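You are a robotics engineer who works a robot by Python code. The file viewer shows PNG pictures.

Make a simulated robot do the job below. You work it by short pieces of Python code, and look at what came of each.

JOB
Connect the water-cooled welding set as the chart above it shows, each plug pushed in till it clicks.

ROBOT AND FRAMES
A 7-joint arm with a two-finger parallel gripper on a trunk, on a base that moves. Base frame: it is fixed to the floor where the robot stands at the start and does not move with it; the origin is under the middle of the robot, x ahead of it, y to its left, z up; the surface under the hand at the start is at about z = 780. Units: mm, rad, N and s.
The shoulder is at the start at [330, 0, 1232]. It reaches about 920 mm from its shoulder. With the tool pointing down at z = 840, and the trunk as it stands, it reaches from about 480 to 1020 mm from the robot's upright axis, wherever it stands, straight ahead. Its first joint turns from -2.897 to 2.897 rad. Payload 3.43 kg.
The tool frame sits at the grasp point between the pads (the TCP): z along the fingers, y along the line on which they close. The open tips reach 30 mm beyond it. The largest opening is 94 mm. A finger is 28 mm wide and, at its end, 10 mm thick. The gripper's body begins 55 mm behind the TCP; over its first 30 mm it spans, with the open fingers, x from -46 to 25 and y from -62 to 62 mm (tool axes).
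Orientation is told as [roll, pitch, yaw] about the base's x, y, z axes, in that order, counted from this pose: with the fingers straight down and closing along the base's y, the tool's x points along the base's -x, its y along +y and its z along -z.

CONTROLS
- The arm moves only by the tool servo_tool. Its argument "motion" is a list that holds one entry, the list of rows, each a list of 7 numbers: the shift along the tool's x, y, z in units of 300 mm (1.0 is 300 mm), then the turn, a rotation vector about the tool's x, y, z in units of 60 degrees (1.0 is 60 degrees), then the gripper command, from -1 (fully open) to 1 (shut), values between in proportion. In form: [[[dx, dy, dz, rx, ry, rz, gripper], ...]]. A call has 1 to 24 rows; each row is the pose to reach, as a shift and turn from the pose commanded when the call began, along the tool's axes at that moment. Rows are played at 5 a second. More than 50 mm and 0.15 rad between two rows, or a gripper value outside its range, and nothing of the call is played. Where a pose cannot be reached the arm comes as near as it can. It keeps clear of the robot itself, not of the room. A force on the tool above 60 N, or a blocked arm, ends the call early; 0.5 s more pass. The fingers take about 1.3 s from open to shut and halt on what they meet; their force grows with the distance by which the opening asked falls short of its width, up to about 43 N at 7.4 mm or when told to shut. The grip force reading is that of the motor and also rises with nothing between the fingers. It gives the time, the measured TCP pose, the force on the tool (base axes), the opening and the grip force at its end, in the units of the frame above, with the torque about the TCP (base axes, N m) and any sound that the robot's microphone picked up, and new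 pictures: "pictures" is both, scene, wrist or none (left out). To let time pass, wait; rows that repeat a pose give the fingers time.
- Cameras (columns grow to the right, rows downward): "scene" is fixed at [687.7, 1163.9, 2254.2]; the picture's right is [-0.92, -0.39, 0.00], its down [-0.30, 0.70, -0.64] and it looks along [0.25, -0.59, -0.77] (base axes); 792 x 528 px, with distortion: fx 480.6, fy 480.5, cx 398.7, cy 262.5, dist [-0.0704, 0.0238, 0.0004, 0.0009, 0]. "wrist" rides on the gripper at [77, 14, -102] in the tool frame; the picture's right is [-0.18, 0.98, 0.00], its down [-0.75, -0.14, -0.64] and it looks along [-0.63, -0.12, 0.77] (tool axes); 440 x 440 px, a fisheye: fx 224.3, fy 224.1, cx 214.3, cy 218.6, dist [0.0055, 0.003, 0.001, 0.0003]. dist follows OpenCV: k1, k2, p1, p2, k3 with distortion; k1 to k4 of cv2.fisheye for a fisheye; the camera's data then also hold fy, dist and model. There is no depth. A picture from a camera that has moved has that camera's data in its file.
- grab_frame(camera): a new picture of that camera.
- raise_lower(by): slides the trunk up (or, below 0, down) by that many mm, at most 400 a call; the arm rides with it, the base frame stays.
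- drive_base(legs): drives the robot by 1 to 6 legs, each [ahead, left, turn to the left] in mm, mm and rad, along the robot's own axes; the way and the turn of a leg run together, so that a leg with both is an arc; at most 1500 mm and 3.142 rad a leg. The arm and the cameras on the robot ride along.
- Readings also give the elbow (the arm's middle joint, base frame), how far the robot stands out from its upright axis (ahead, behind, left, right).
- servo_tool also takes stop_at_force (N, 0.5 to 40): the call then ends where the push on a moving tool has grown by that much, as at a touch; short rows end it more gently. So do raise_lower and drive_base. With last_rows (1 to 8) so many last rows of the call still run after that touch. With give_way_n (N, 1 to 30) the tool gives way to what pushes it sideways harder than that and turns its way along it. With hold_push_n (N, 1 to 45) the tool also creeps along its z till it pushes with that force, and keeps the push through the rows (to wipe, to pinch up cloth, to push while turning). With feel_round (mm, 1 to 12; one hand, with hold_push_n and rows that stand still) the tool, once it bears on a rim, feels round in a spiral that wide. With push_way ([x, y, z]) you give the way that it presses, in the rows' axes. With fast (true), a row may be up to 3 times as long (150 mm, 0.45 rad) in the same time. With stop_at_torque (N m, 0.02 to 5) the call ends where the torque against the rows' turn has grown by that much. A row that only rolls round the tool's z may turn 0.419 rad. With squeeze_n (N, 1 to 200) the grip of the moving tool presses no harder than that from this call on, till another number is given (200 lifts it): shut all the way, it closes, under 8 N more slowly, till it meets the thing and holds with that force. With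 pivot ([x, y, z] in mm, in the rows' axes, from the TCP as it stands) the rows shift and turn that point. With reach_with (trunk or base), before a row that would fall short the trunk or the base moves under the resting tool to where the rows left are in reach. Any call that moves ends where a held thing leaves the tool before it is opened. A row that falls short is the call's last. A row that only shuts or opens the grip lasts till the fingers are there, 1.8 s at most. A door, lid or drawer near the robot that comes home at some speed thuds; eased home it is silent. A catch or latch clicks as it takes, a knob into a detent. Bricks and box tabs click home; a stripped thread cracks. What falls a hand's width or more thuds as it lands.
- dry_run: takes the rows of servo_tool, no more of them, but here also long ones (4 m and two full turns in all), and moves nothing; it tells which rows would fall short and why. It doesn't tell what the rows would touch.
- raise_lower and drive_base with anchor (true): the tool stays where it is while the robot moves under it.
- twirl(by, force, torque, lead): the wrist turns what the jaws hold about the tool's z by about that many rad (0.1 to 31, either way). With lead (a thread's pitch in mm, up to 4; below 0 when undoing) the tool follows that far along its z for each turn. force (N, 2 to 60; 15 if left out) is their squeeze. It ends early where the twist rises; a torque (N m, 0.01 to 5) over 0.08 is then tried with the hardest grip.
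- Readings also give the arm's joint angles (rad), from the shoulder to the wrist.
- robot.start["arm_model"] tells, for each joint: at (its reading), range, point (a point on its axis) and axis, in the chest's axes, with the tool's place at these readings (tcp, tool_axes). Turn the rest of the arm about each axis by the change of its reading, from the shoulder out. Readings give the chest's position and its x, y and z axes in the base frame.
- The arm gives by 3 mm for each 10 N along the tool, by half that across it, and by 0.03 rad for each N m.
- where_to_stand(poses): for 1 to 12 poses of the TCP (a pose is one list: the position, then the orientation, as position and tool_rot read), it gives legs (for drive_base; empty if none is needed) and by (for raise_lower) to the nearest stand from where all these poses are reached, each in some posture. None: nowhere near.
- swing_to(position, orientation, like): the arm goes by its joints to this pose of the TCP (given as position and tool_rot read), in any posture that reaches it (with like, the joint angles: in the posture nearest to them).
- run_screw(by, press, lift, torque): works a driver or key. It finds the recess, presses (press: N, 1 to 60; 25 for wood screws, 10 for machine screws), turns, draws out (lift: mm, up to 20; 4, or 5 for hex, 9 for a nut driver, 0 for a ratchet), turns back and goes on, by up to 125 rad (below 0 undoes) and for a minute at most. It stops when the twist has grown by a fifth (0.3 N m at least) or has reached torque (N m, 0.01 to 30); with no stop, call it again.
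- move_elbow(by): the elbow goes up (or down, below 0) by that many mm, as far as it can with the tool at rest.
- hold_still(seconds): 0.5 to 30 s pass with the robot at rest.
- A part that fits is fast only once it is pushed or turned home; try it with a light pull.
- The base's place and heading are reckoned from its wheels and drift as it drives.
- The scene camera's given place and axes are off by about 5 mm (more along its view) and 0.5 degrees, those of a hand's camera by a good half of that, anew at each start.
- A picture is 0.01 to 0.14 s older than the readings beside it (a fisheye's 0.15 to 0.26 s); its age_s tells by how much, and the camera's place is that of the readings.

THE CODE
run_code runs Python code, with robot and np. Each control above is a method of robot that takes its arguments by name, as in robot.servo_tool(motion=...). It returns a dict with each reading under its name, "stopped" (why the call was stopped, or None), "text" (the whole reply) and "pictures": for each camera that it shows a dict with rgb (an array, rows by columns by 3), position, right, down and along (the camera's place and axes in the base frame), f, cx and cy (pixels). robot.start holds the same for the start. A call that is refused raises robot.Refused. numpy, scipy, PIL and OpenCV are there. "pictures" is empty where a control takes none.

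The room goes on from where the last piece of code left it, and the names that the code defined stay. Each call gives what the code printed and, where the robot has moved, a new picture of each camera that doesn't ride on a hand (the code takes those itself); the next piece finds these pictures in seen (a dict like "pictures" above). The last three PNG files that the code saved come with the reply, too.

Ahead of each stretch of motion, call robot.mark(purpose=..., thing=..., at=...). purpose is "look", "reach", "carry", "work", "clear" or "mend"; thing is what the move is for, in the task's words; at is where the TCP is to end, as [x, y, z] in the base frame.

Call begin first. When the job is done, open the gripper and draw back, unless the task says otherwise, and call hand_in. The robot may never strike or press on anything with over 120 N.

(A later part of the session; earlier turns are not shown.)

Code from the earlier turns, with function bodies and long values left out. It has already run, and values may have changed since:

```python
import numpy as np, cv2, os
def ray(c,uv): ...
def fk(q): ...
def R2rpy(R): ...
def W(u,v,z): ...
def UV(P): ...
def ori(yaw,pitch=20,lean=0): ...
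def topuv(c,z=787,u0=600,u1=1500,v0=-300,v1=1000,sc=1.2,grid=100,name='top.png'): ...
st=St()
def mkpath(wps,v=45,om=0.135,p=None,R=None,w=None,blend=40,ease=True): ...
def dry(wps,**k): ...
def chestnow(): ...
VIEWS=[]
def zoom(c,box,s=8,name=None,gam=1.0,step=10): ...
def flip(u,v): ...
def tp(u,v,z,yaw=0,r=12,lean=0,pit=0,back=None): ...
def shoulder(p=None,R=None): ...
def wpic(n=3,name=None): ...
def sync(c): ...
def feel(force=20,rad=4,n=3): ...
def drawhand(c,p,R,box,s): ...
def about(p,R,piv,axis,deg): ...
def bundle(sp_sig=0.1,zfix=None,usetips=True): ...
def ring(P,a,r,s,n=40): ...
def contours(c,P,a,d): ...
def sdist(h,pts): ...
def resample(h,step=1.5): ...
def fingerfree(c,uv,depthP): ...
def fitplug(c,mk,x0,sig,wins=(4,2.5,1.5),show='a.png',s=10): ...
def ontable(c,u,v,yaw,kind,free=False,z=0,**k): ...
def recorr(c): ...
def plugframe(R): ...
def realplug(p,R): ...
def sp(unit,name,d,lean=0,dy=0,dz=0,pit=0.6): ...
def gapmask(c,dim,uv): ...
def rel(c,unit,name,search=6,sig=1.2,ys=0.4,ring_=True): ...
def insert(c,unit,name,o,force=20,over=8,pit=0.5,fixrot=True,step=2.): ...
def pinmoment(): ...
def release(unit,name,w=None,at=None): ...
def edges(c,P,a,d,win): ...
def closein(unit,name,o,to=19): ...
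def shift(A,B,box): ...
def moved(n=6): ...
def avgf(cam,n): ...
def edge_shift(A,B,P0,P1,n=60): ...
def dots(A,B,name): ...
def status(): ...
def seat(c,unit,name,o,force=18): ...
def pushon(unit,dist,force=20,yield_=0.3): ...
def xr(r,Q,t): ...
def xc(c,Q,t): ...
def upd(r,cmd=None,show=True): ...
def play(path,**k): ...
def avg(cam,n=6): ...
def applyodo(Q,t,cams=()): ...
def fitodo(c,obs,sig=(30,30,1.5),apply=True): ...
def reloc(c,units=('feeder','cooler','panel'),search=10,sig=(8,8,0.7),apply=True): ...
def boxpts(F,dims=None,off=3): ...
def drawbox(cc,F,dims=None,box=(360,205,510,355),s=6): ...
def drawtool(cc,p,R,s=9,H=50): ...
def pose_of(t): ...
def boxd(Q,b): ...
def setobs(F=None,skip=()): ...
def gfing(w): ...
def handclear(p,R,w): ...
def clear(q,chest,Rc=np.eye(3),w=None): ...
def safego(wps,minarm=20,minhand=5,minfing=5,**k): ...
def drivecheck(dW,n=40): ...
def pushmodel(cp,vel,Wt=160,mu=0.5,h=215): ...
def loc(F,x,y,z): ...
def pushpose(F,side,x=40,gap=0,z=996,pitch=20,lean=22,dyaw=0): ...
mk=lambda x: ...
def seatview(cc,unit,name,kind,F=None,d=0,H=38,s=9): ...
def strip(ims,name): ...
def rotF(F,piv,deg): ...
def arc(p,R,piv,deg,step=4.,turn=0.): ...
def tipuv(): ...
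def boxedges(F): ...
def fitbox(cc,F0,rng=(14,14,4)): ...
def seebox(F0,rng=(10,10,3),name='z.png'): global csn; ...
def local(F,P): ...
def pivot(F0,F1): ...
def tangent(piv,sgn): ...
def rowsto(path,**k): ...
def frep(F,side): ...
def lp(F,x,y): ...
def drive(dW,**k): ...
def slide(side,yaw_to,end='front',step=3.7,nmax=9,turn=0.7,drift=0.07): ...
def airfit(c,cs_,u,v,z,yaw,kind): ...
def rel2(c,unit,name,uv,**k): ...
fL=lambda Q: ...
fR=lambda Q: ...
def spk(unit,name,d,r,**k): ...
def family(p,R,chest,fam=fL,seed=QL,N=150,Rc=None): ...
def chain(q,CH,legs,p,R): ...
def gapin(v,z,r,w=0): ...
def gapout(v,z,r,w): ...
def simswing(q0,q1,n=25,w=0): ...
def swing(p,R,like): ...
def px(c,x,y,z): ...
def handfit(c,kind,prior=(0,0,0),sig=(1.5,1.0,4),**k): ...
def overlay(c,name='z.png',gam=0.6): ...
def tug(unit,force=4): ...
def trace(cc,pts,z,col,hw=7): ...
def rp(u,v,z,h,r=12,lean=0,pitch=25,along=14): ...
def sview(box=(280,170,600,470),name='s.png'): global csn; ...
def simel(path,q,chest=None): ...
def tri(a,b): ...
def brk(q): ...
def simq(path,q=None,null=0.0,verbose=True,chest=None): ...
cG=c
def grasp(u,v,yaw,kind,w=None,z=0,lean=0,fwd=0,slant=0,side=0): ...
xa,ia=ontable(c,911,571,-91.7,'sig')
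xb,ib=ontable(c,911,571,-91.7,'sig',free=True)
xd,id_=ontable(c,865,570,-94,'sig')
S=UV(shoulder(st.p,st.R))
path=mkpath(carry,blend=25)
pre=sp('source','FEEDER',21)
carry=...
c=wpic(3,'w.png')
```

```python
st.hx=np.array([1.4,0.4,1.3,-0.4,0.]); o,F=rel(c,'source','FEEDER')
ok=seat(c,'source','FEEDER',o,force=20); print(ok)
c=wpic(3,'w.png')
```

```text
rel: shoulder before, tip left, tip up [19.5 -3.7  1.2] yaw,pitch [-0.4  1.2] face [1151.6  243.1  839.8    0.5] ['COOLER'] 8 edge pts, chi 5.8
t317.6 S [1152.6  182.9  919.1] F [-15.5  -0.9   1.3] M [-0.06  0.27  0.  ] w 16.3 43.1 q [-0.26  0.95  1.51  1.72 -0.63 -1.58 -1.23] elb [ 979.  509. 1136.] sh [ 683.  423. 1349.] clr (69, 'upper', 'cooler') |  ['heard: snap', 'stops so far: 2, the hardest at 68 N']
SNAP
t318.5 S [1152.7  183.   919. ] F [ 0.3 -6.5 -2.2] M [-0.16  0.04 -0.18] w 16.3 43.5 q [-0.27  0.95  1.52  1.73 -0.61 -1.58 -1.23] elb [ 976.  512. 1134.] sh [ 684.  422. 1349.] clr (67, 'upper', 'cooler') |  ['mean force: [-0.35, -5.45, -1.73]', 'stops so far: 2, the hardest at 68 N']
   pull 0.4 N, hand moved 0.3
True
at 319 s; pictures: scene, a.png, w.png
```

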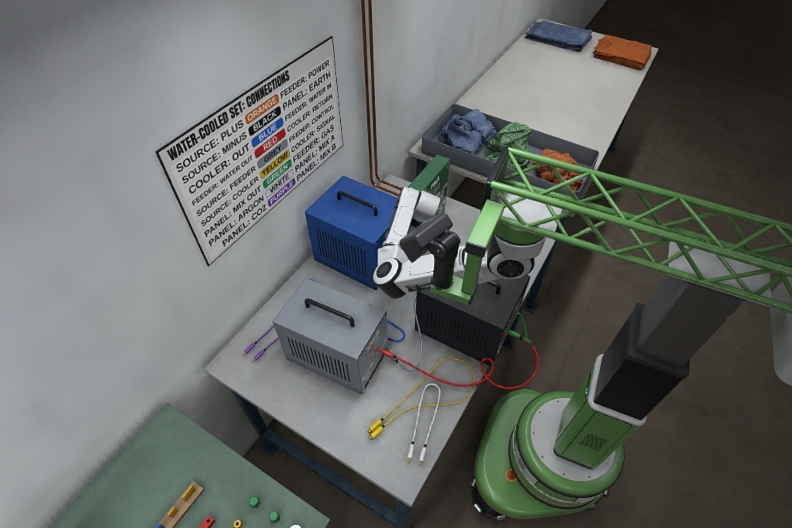

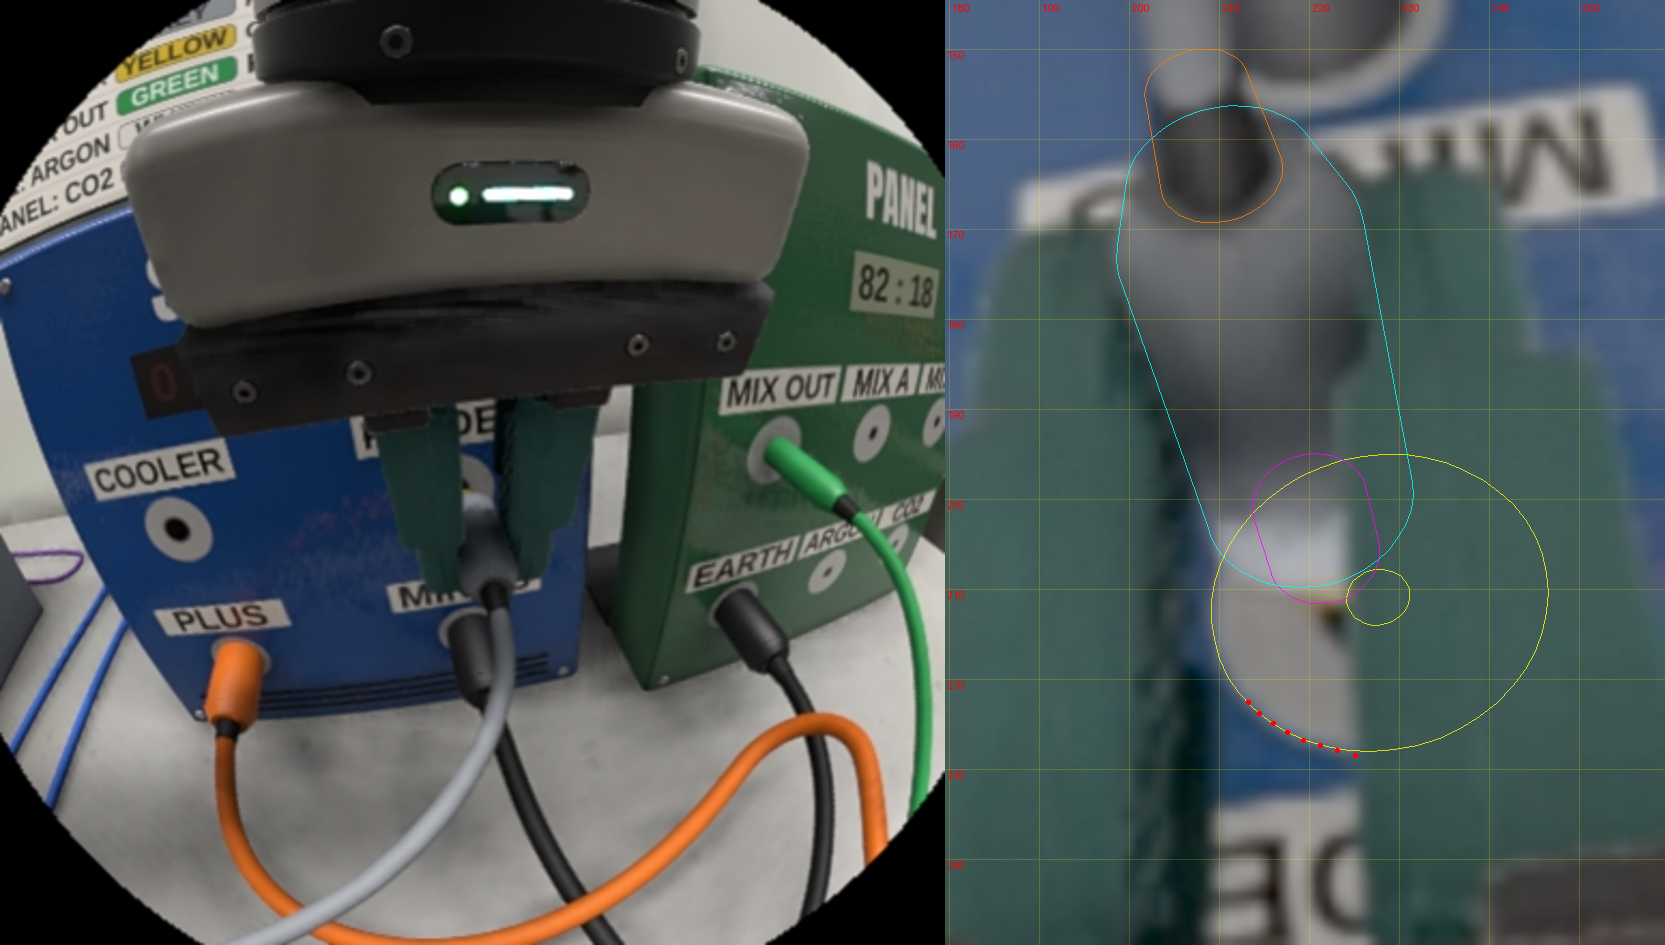

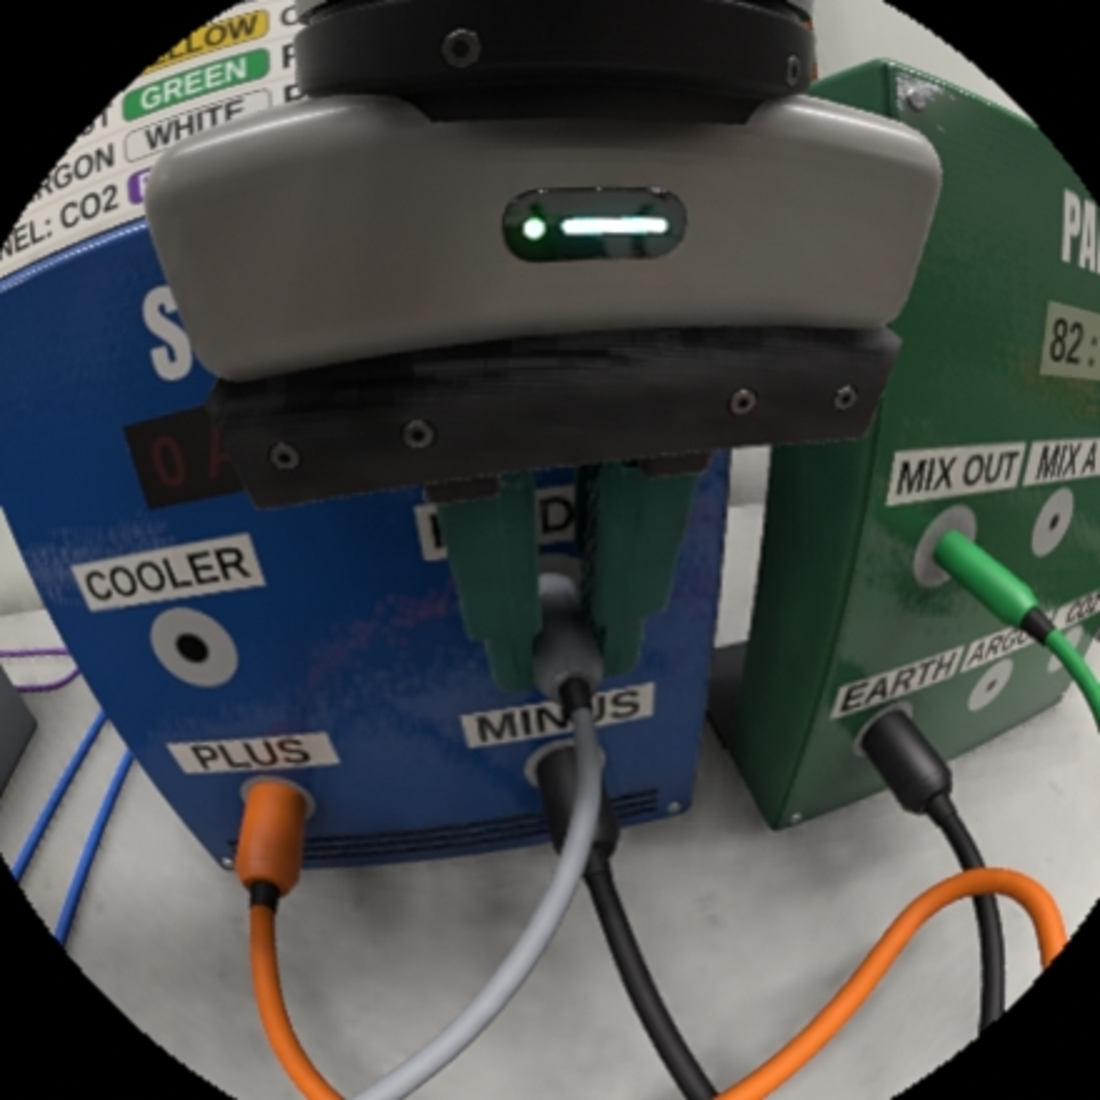

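```python
f=tug('source',force=4)
if f>2: 
    release('source','FEEDER'); st.hx=np.zeros(5); st.held=0; setobs()
csn=avg('scene',8); zoom(csn,(355,290,455,400),12,name='a.png',gam=0.8); topuv(csn,z=789,u0=750,u1=1100,v0=380,v1=760,sc=3.5,grid=50)
```

```text
t319.4 S [1151.9  183.2  918.4] F [ 9.2 -8.6 -4. ] M [-0.17 -0.09 -0.28] w 16.3 42.5 q [-0.28  0.95  1.52  1.74 -0.6  -1.58 -1.23] elb [ 975.  515. 1134.] sh [ 684.  423. 1350.] clr (67, 'upper', 'cooler') |  ['mean force: [7.86, -8.61, -3.52]', 'stops so far: 2, the hardest at 68 N']
   pull 9.0 N, hand moved 0.9
t321.1 S [1152.4  183.3  918.1] F [ 0.2  0.1 -0.5] M [-0.01  0.02  0.01] w 32.1 0.0 q [-0.28  0.95  1.52  1.74 -0.6  -1.58 -1.23] elb [ 977.  512. 1134.] sh [ 683.  423. 1350.] clr (67, 'upper', 'cooler') |  ['mean force: [-0.38, -0.06, -0.05]', 'stops so far: 2, the hardest at 68 N']
at 321 s; pictures: scene, a.png, top.png
```

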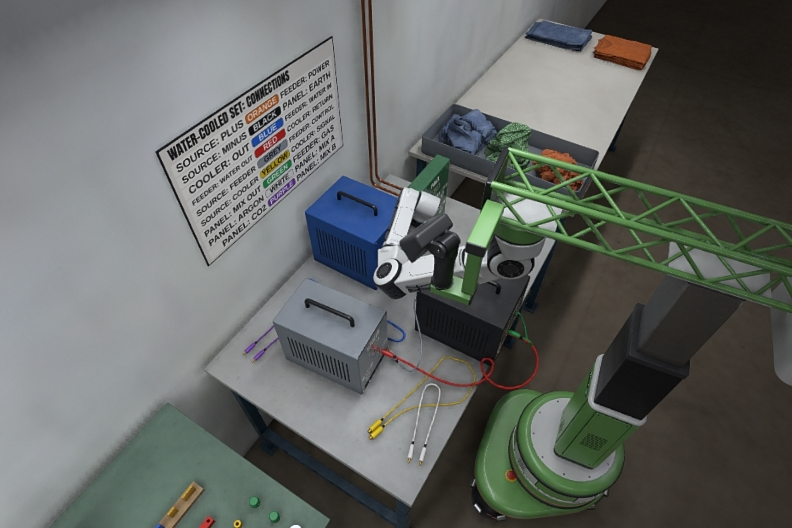

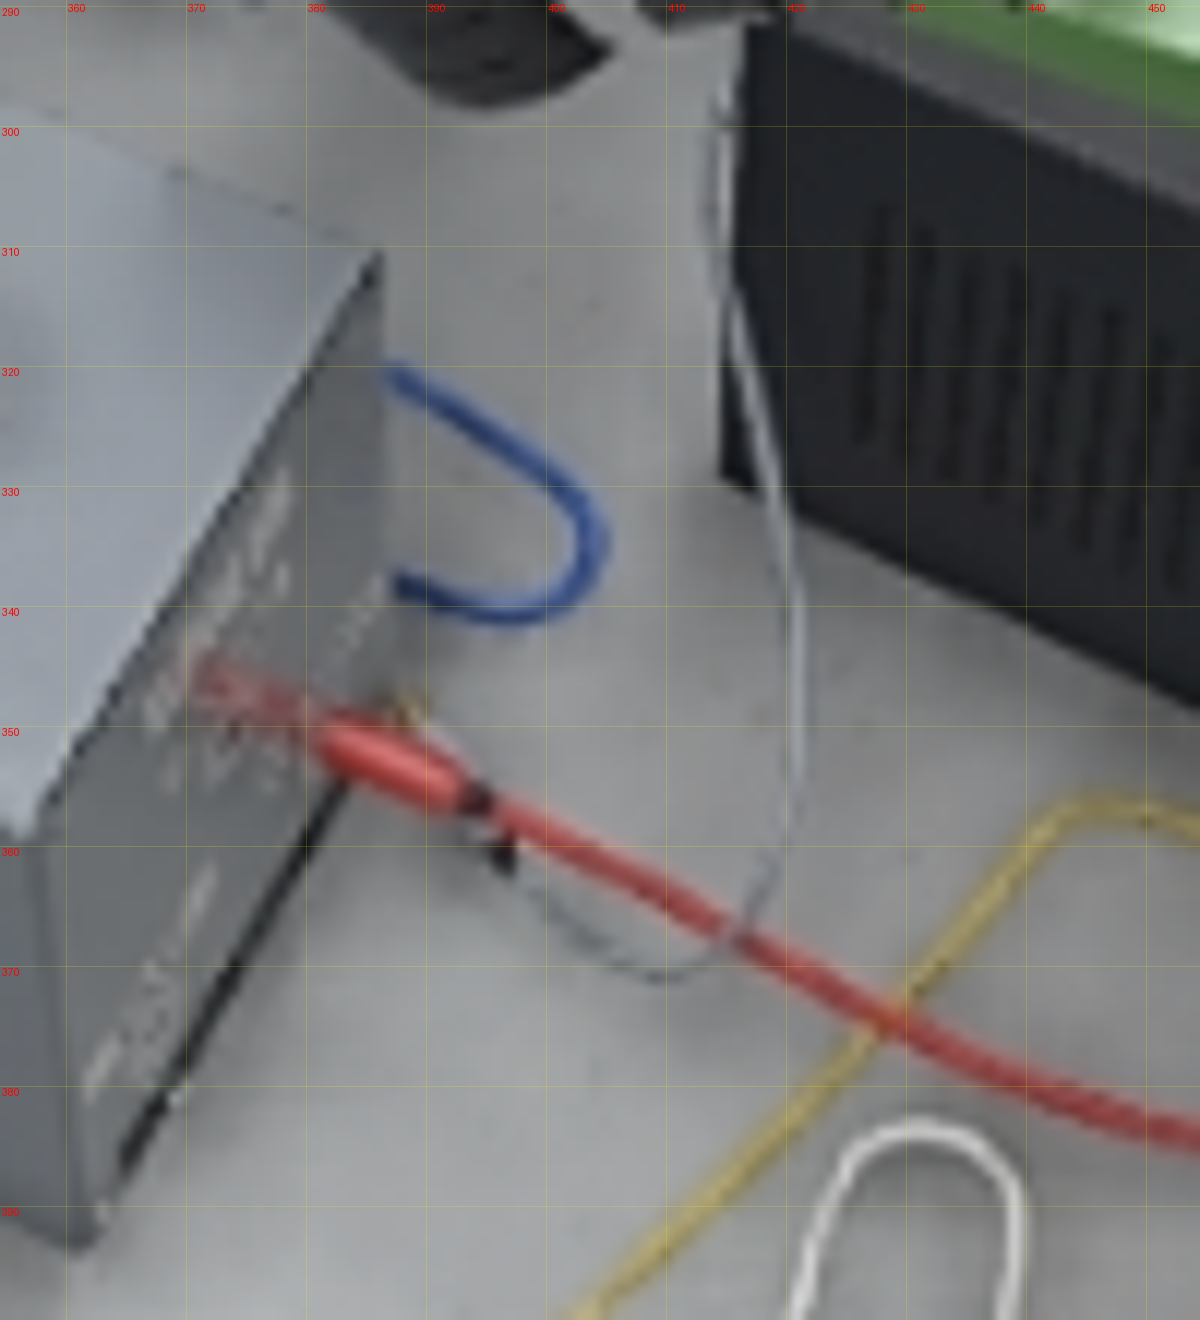

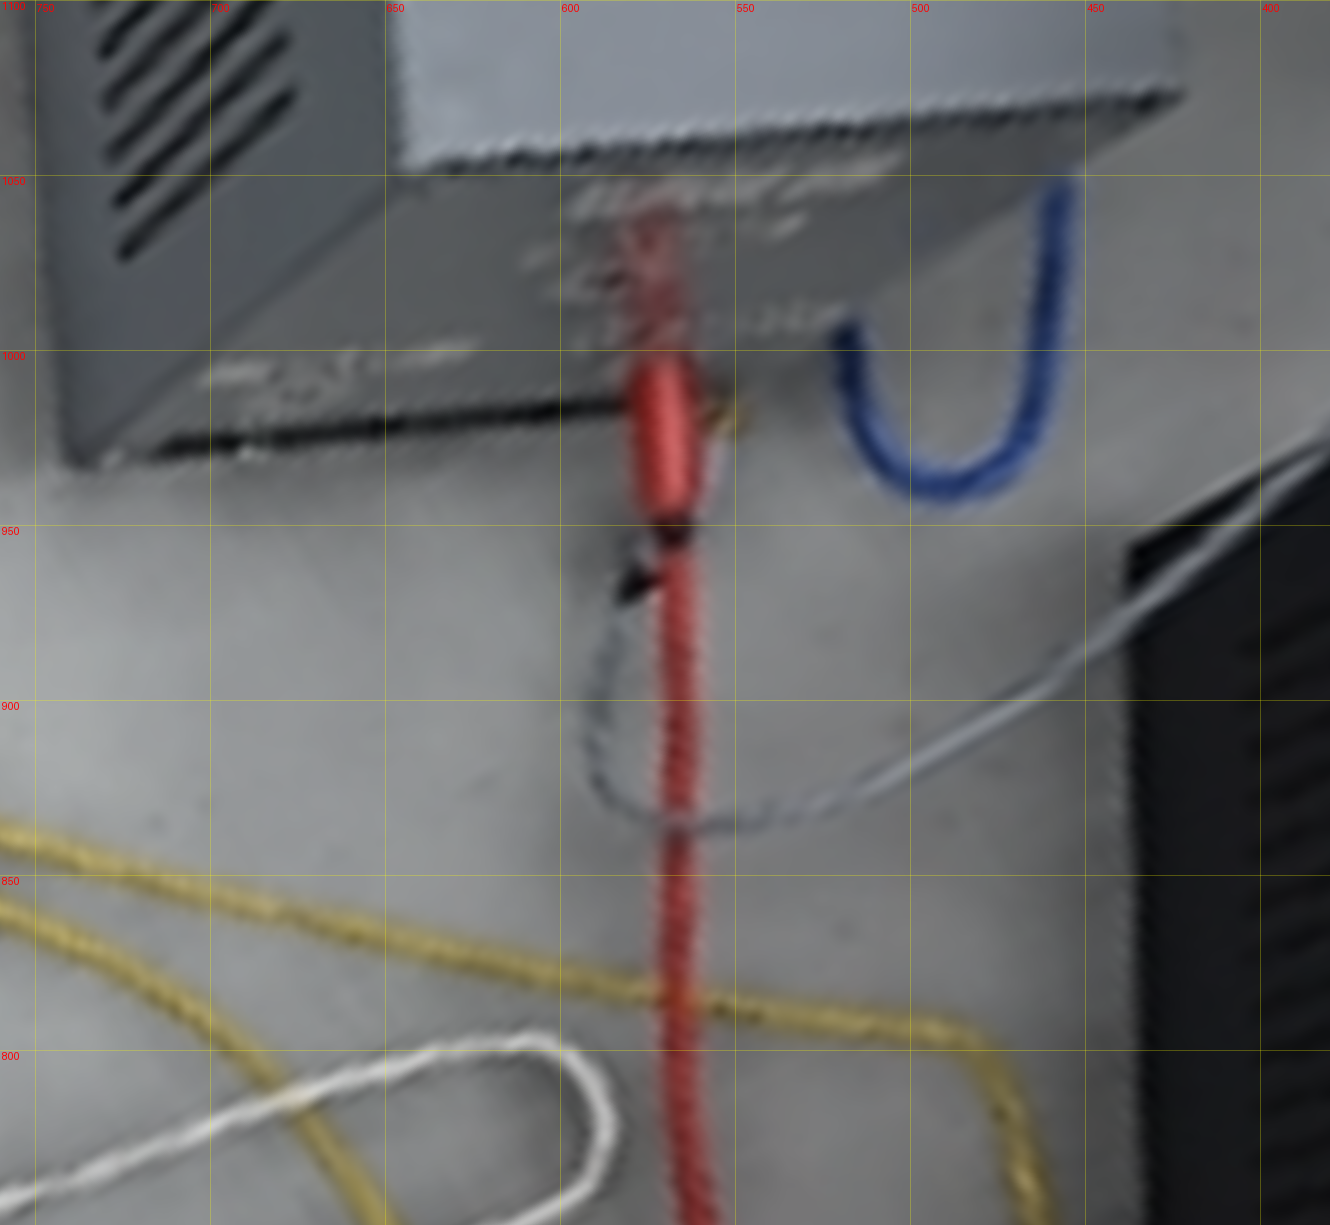

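```python
def gp(u,v,z,yaw,pitch=22,lean=0,deep=15):
    "pose that has the point between the pads, deep mm beyond the TCP"
    R=ori(yaw,pitch,lean); return W(u,v,z)-R@[0,0,deep],R
hov=gp(846,570,925,-70)
out=[(*tp(1142,183,960,0,9),32),(*tp(1130,190,992,0,9,pit=-5),30),(*tp(1116,260,1000,-3,9,pit=-10),28),(*tp(1088,385,1003,-20,9,pit=-8),26),(*tp(975,478,1003,-40,9),24),(*gp(860,570,1000,-62),24),(*hov,24)]
robot.mark(purpose='reach',thing='grey lead, by its cable near the free plug',at=[float(x) for x in gp(852,545,852,-70)[0]])
r=dry(out,blend=25)
r=safego(out,blend=25)
c=wpic(3,'w.png'); sview()
```

```text
every row is in reach
16 rows; end q [-1.97  1.35  2.21  2.15 -1.38 -1.01  1.17] elb [ 525.  745. 1247.] arm (74, 'cooler', 'upper', 0) hand (12, 'source', 'body', 0) fing (7, 'pFEEDER', 0) margin (0.19, 'j4', 10) err 0.0
t324.7 S [844.9 545.7 916.2] F [ 0.3  1.5 -0.4] M [-0.   -0.04  0.02] w 24.1 0.0 q [-1.96  1.41  2.25  2.18 -1.39 -0.95  1.14] elb [ 525.  753. 1264.] sh [ 683.  422. 1349.] clr (134, 'fore', 'cooler') |  ['stops so far: 2, the hardest at 68 N']
at 325 s; pictures: scene, w.png, s.png
```

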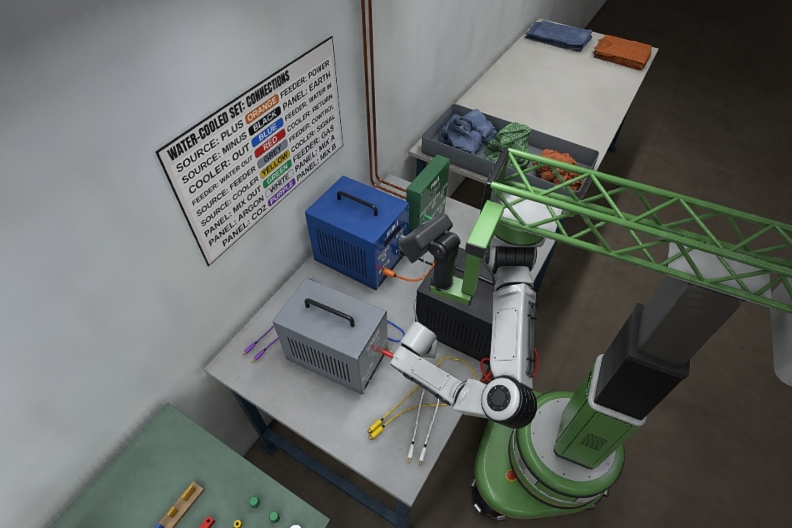

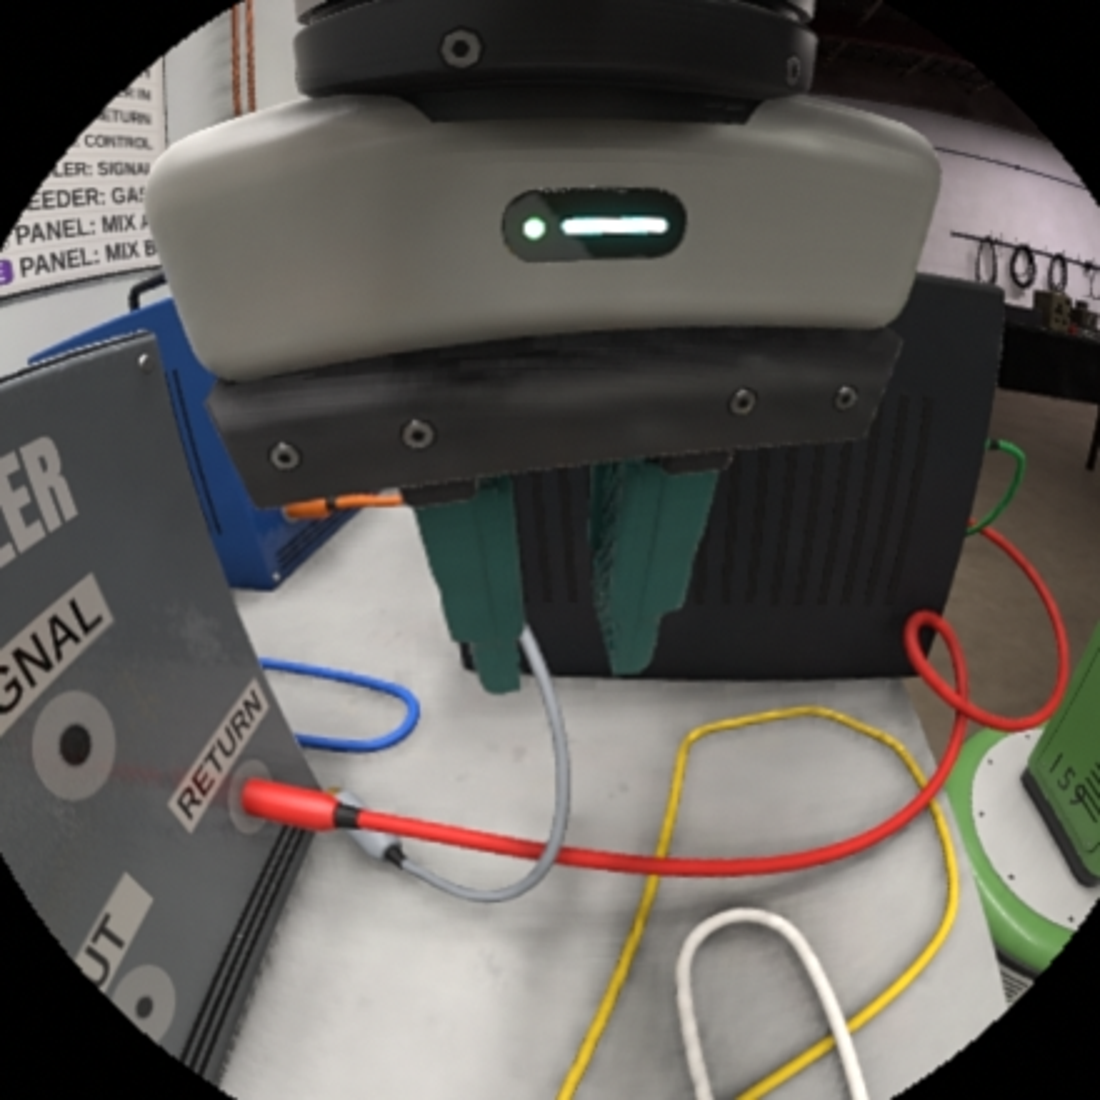

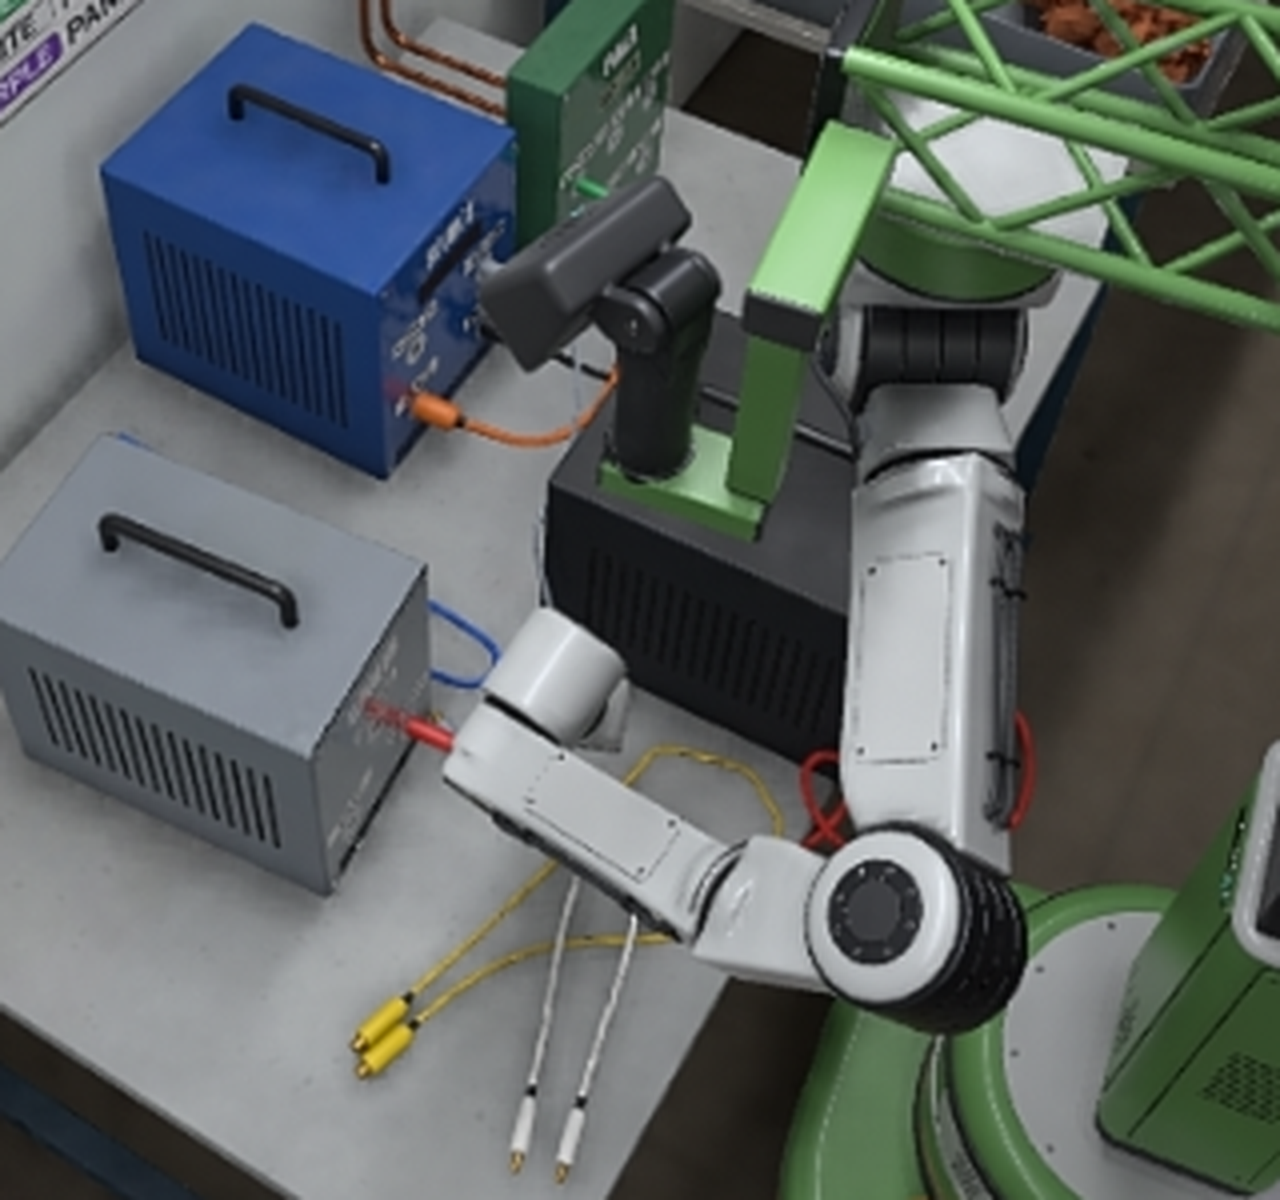

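```python
sc_pts=np.array([(410,371),(415.5,367.5),(418.5,362),(420.7,354),(421,345),(420.3,336),(418,326),(416,317)],float)
ts=np.linspace(0,len(sc_pts)-1,200); cur=np.c_[[np.interp(ts,range(len(sc_pts)),sc_pts[:,k]) for k in (0,1)]].T
def tri2(c,x,y,cur,off=W(-11,0,0)):
    r=ray(c,np.array([flip(x,y)],float).reshape(1,2))[0]; A=c['position']; B=np.array(csn['position'])+off; best=None
    for rb in ray(csn,cur):
        s=np.linalg.lstsq(np.c_[r,-rb],B-A,rcond=None)[0]; e=np.linalg.norm(A+r*s[0]-B-rb*s[1])
        if best is None or e<best[0]: best=(round(e,1),UV(A+r*s[0]).round(),round(s[0]))
    return best
for x,y in((547,856),(560,815),(563,770),(556,715),(545,675),(528,635)): print((x,y),tri2(c,x,y,cur),[px(c,x,y,z)[:2].round().tolist() for z in (830,845,860)])
def width(c,x,y,n=12):
    u=np.array(flip(x,y)).ravel(); a=c['rgb'][int(round(u[1]))-1:int(round(u[1]))+2,int(u[0])-n:int(u[0])+n].mean((0,2)); return a.round().astype(int).tolist()
print(width(c,563,770,8)); print(width(cG,448,880,8)); print(np.linalg.norm(W(*px(cG,448,880,783))-cG['position']))
print('plug1',px(c,335,793,789),px(c,395,856,786),px(c,480,898,795))
```

```text
(547, 856) (np.float64(0.1), array([856., 557., 782.]), 266) [[846.0, 584.0], [843.0, 593.0], [840.0, 601.0]]
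(560, 815) (np.float64(0.0), array([844., 569., 835.]), 213) [[845.0, 565.0], [842.0, 575.0], [839.0, 585.0]]
(563, 770) (np.float64(0.1), array([842., 566., 859.]), 196) [[848.0, 543.0], [845.0, 555.0], [842.0, 567.0]]
(556, 715) (np.float64(0.1), array([848., 547., 867.]), 203) [[857.0, 512.0], [853.0, 526.0], [849.0, 541.0]]
(545, 675) (np.float64(0.1), array([853., 538., 878.]), 203) [[868.0, 485.0], [863.0, 502.0], [858.0, 519.0]]
(528, 635) (np.float64(0.0), array([862., 523., 884.]), 213) [[884.0, 454.0], [878.0, 473.0], [872.0, 493.0]]
[178, 178, 178, 179, 179, 160, 130, 149, 159, 156, 146, 150, 182, 185, 184, 184]
[161, 158, 157, 150, 132, 120, 116, 140, 164, 173, 171, 159, 159, 180, 181, 179]
189.9761352205069
plug1 [968.43663234 548.97979238 789.        ] [923.62592511 574.32209346 786.        ] [875.95050384 590.06492326 795.        ]
at 325 s; pictures: none, as the robot has not moved
```

```python
sync(c); g=gp(846.5,549,846,-72,deep=11)
r=safego([(g[0]+g[1]@[0,0,-30],g[1],24),(*g,24)],v=30,blend=10)
play([(*g,0)]*3); st.held=max(3,st.r['grip_width'])
c=wpic(3,'a.png')
if st.r['grip_width']>2:
    lift=[(*gp(860,574,895,-72,deep=11),0),(*gp(884,580,975,-70,deep=11),0),(*gp(903,570,1055,-62,deep=11),0)]
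    robot.mark(purpose='carry',thing='free end of the grey lead, over the red hose',at=[float(x) for x in lift[-1][0]])
    r=safego(lift,blend=25,v=25,stop_at_force=6)
    c=wpic(3,'w.png'); sview()
```

```text
4 rows; end q [-1.89  1.24  2.37  2.   -1.26 -0.89  1.19] elb [ 554.  740. 1203.] arm (93, 'cooler', 'fore', 3) hand (50, 'pRETURN', 'body', 3) fing (56, 'pRETURN', 3) margin (0.2, 'j3', 3) err 0.0
t325.9 S [858.  523.5 831.7] F [-0.1 -0.2  0.1] M [-0.04 -0.02 -0.04] w 24.1 0.0 q [-1.89  1.24  2.36  2.   -1.26 -0.89  1.18] elb [ 557.  742. 1201.] sh [ 683.  422. 1349.] clr (90, 'fore', 'cooler') |  ['stops so far: 2, the hardest at 68 N']
t327.3 S [858.2 524.  832.4] F [-0.   0.3 -0.4] M [ 0.04  0.01 -0.02] w 7.7 42.7 q [-1.89  1.24  2.36  2.   -1.26 -0.89  1.18] elb [ 559.  742. 1203.] sh [ 683.  422. 1349.] clr (90, 'fore', 'cooler') |  ['mean force: [-0.01, -0.19, 0.33]', 'stops so far: 2, the hardest at 68 N']
BRACKET (100, 9) 10 rows; end q [-1.83  1.54  1.92  2.29 -1.6  -1.06  0.83] elb [ 572.  777. 1324.] arm (91, 'cooler', 'fore', 0) hand (38, 'cooler', 'body', 4) fing (56, 'pRETURN', 1) margin (0.22, 'j3', 0) err 0.0
t336.6 S [ 916.6  544.6 1040.4] F [ 0.2 -0.7 -1.1] M [ 0.   -0.01 -0.01] w 7.7 43.2 q [-1.82  1.52  1.91  2.29 -1.59 -1.07  0.82] elb [ 574.  777. 1324.] sh [ 682.  423. 1351.] clr (190, 'fore', 'ch') |  ['stops so far: 2, the hardest at 68 N']
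at 338 s; pictures: scene, a.png, w.png, s.png
```

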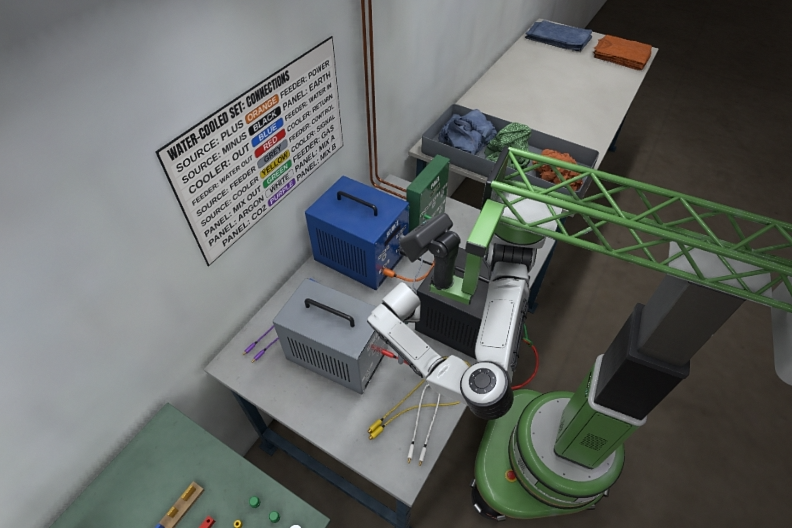

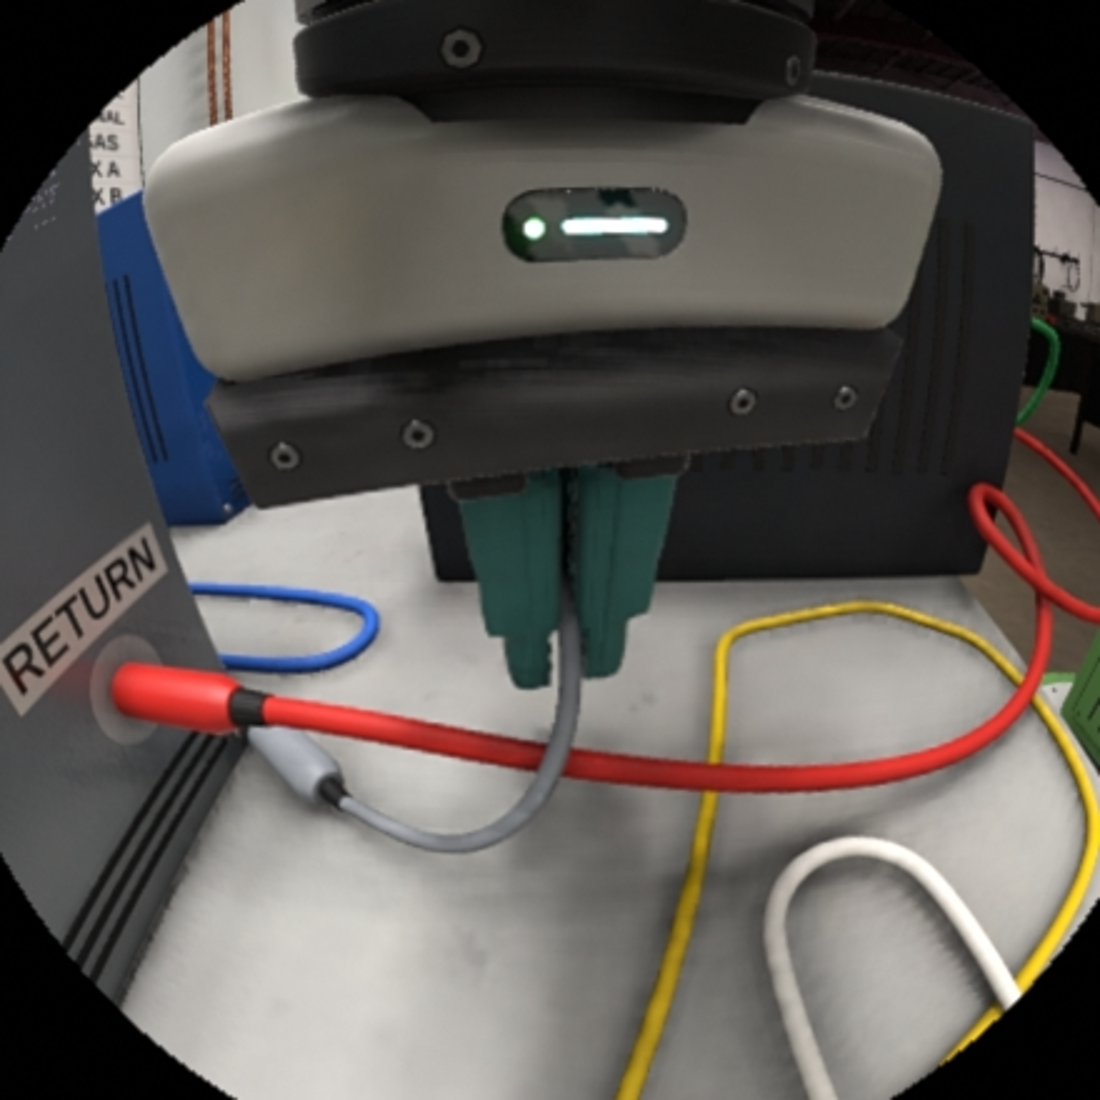

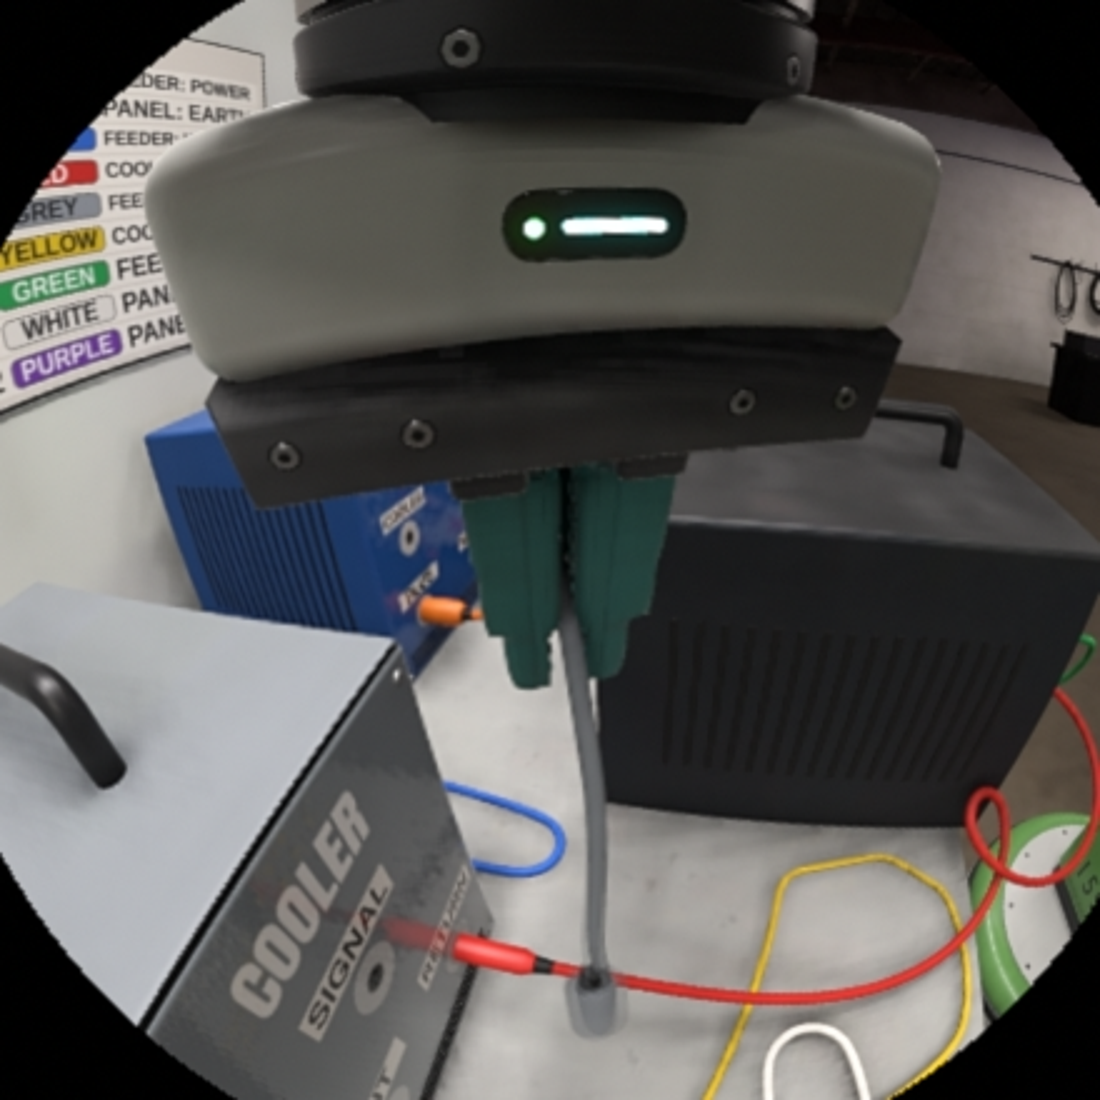

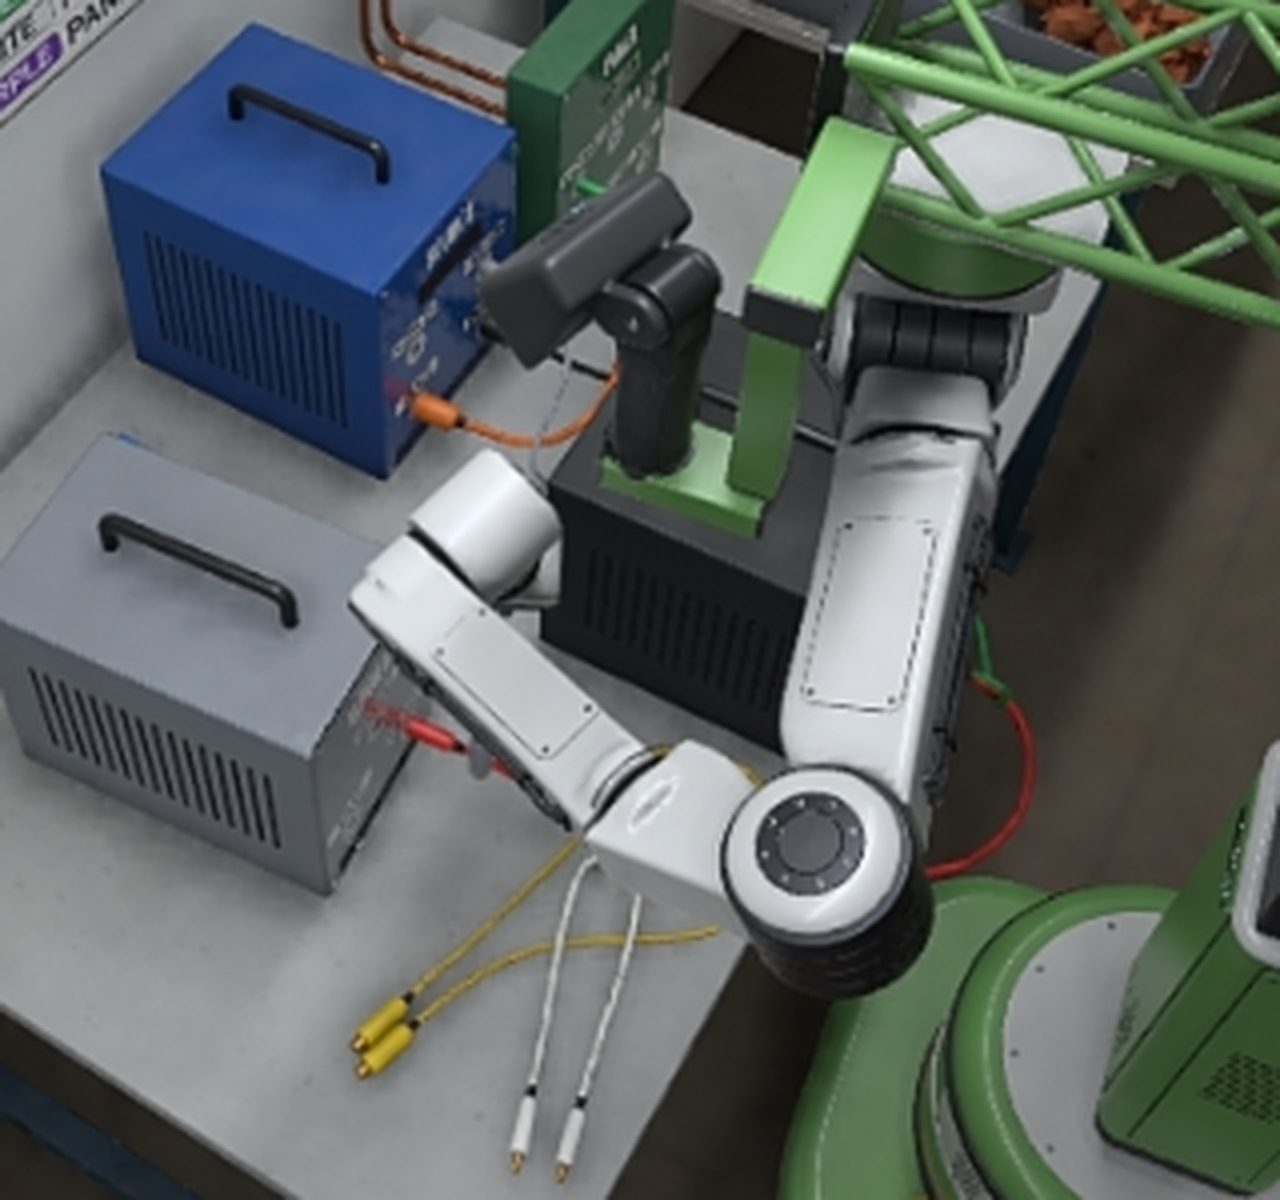

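```python
print(tri2(c,597,1030,np.array([[400,363.5]])))
car=[(*gp(990,470,1090,-50,deep=11),0),(*gp(1060,360,1105,-30,deep=11),0),(*gp(1075,200,1108,-15,deep=11),0),(*gp(1040,100,1105,-5,deep=11),0),(*gp(900,70,1090,0,deep=11),0),(*gp(790,60,1050,0,deep=11),0)]
path=mkpath(car,blend=40,v=35); simq(path); print(st.brk); r=dry(car,blend=40)
ch,Rc=chestnow()
for qq in family(st.p,st.R,ch): 
    if 1.0<qq[1]<1.5: print(qq.round(2),UV(Rc@fk(qq)[2][3]+ch).round()); simq(path,qq); print(st.brk)
for k in range(len(VIEWS)-12,len(VIEWS)): print(k,UV(VIEWS[k]['tp']).round())
```

```text
(np.float64(2.0), array([882., 626., 884.]), 256)
BRACKET (69, 3) 24 rows; end q [ 0.62  1.47  1.75  2.05 -1.18 -1.78 -2.53] elb [ 992.  221. 1307.] arm (180, 'ch', 'fore', 1) hand (87, 'cooler', 'body', 0) fing (47, 'cooler', 2) margin (0.15, 'j6', 18) err 0.0
69
every row is in reach
[-1.93  1.16  1.71  2.29 -1.46 -1.49  0.85] [ 555.  738. 1196.]
24 rows; end q [ 0.63  1.52  1.79  2.05 -1.22 -1.72 -2.56] elb [ 991.  216. 1325.] arm (96, 'ch', 'upper', 10) hand (87, 'cooler', 'body', 0) fing (47, 'cooler', 2) margin (0.13, 'j6', 16) err 0.0
134
[-1.87  1.39  1.84  2.29 -1.54 -1.22  0.83] [ 561.  767. 1275.]
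BRACKET (94, 3) 24 rows; end q [ 0.63  1.52  1.79  2.05 -1.22 -1.72 -2.56] elb [ 991.  216. 1325.] arm (156, 'ch', 'upper', 10) hand (87, 'cooler', 'body', 0) fing (47, 'cooler', 2) margin (0.14, 'j6', 16) err 0.0
94
65 [803. -24. 918.]
66 [725.  27. 814.]
67 [ 832.   13. 1002.]
68 [1040.  342. 1096.]
69 [1040.  342. 1096.]
70 [869. 636. 878.]
71 [868. 601. 814.]
72 [1100.  178.  947.]
73 [1123.  183.  945.]
74 [834. 574. 942.]
75 [849. 553. 858.]
76 [ 903.  571. 1066.]
at 339 s; pictures: scene
```

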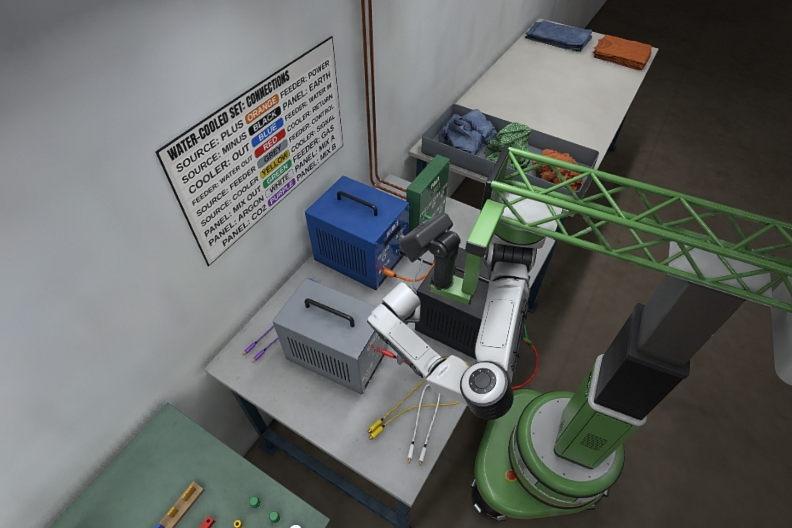

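```python
overlay(VIEWS[67],'a.png')
car=[(*gp(990,480,1058,-52,deep=11),0),(*gp(1065,370,1075,-30,deep=11),0),(*gp(1078,200,1105,-15,deep=11),0),(*gp(1040,100,1105,-5,deep=11),0),(*gp(900,70,1090,0,deep=11),0),(*gp(790,60,1050,0,deep=11),0)]
path=mkpath(car,blend=40,v=35); simq(path); print(st.brk)
```

```text
BRACKET (80, 2) 24 rows; end q [ 0.6   1.4   1.7   2.05 -1.13 -1.85 -2.5 ] elb [ 992.  228. 1282.] arm (161, 'ch', 'fore', 2) hand (73, 'feeder', 'body', 4) fing (31, 'cooler', 2) margin (0.12, 'j6', 17) err 0.0
80
at 339 s; pictures: a.png
```

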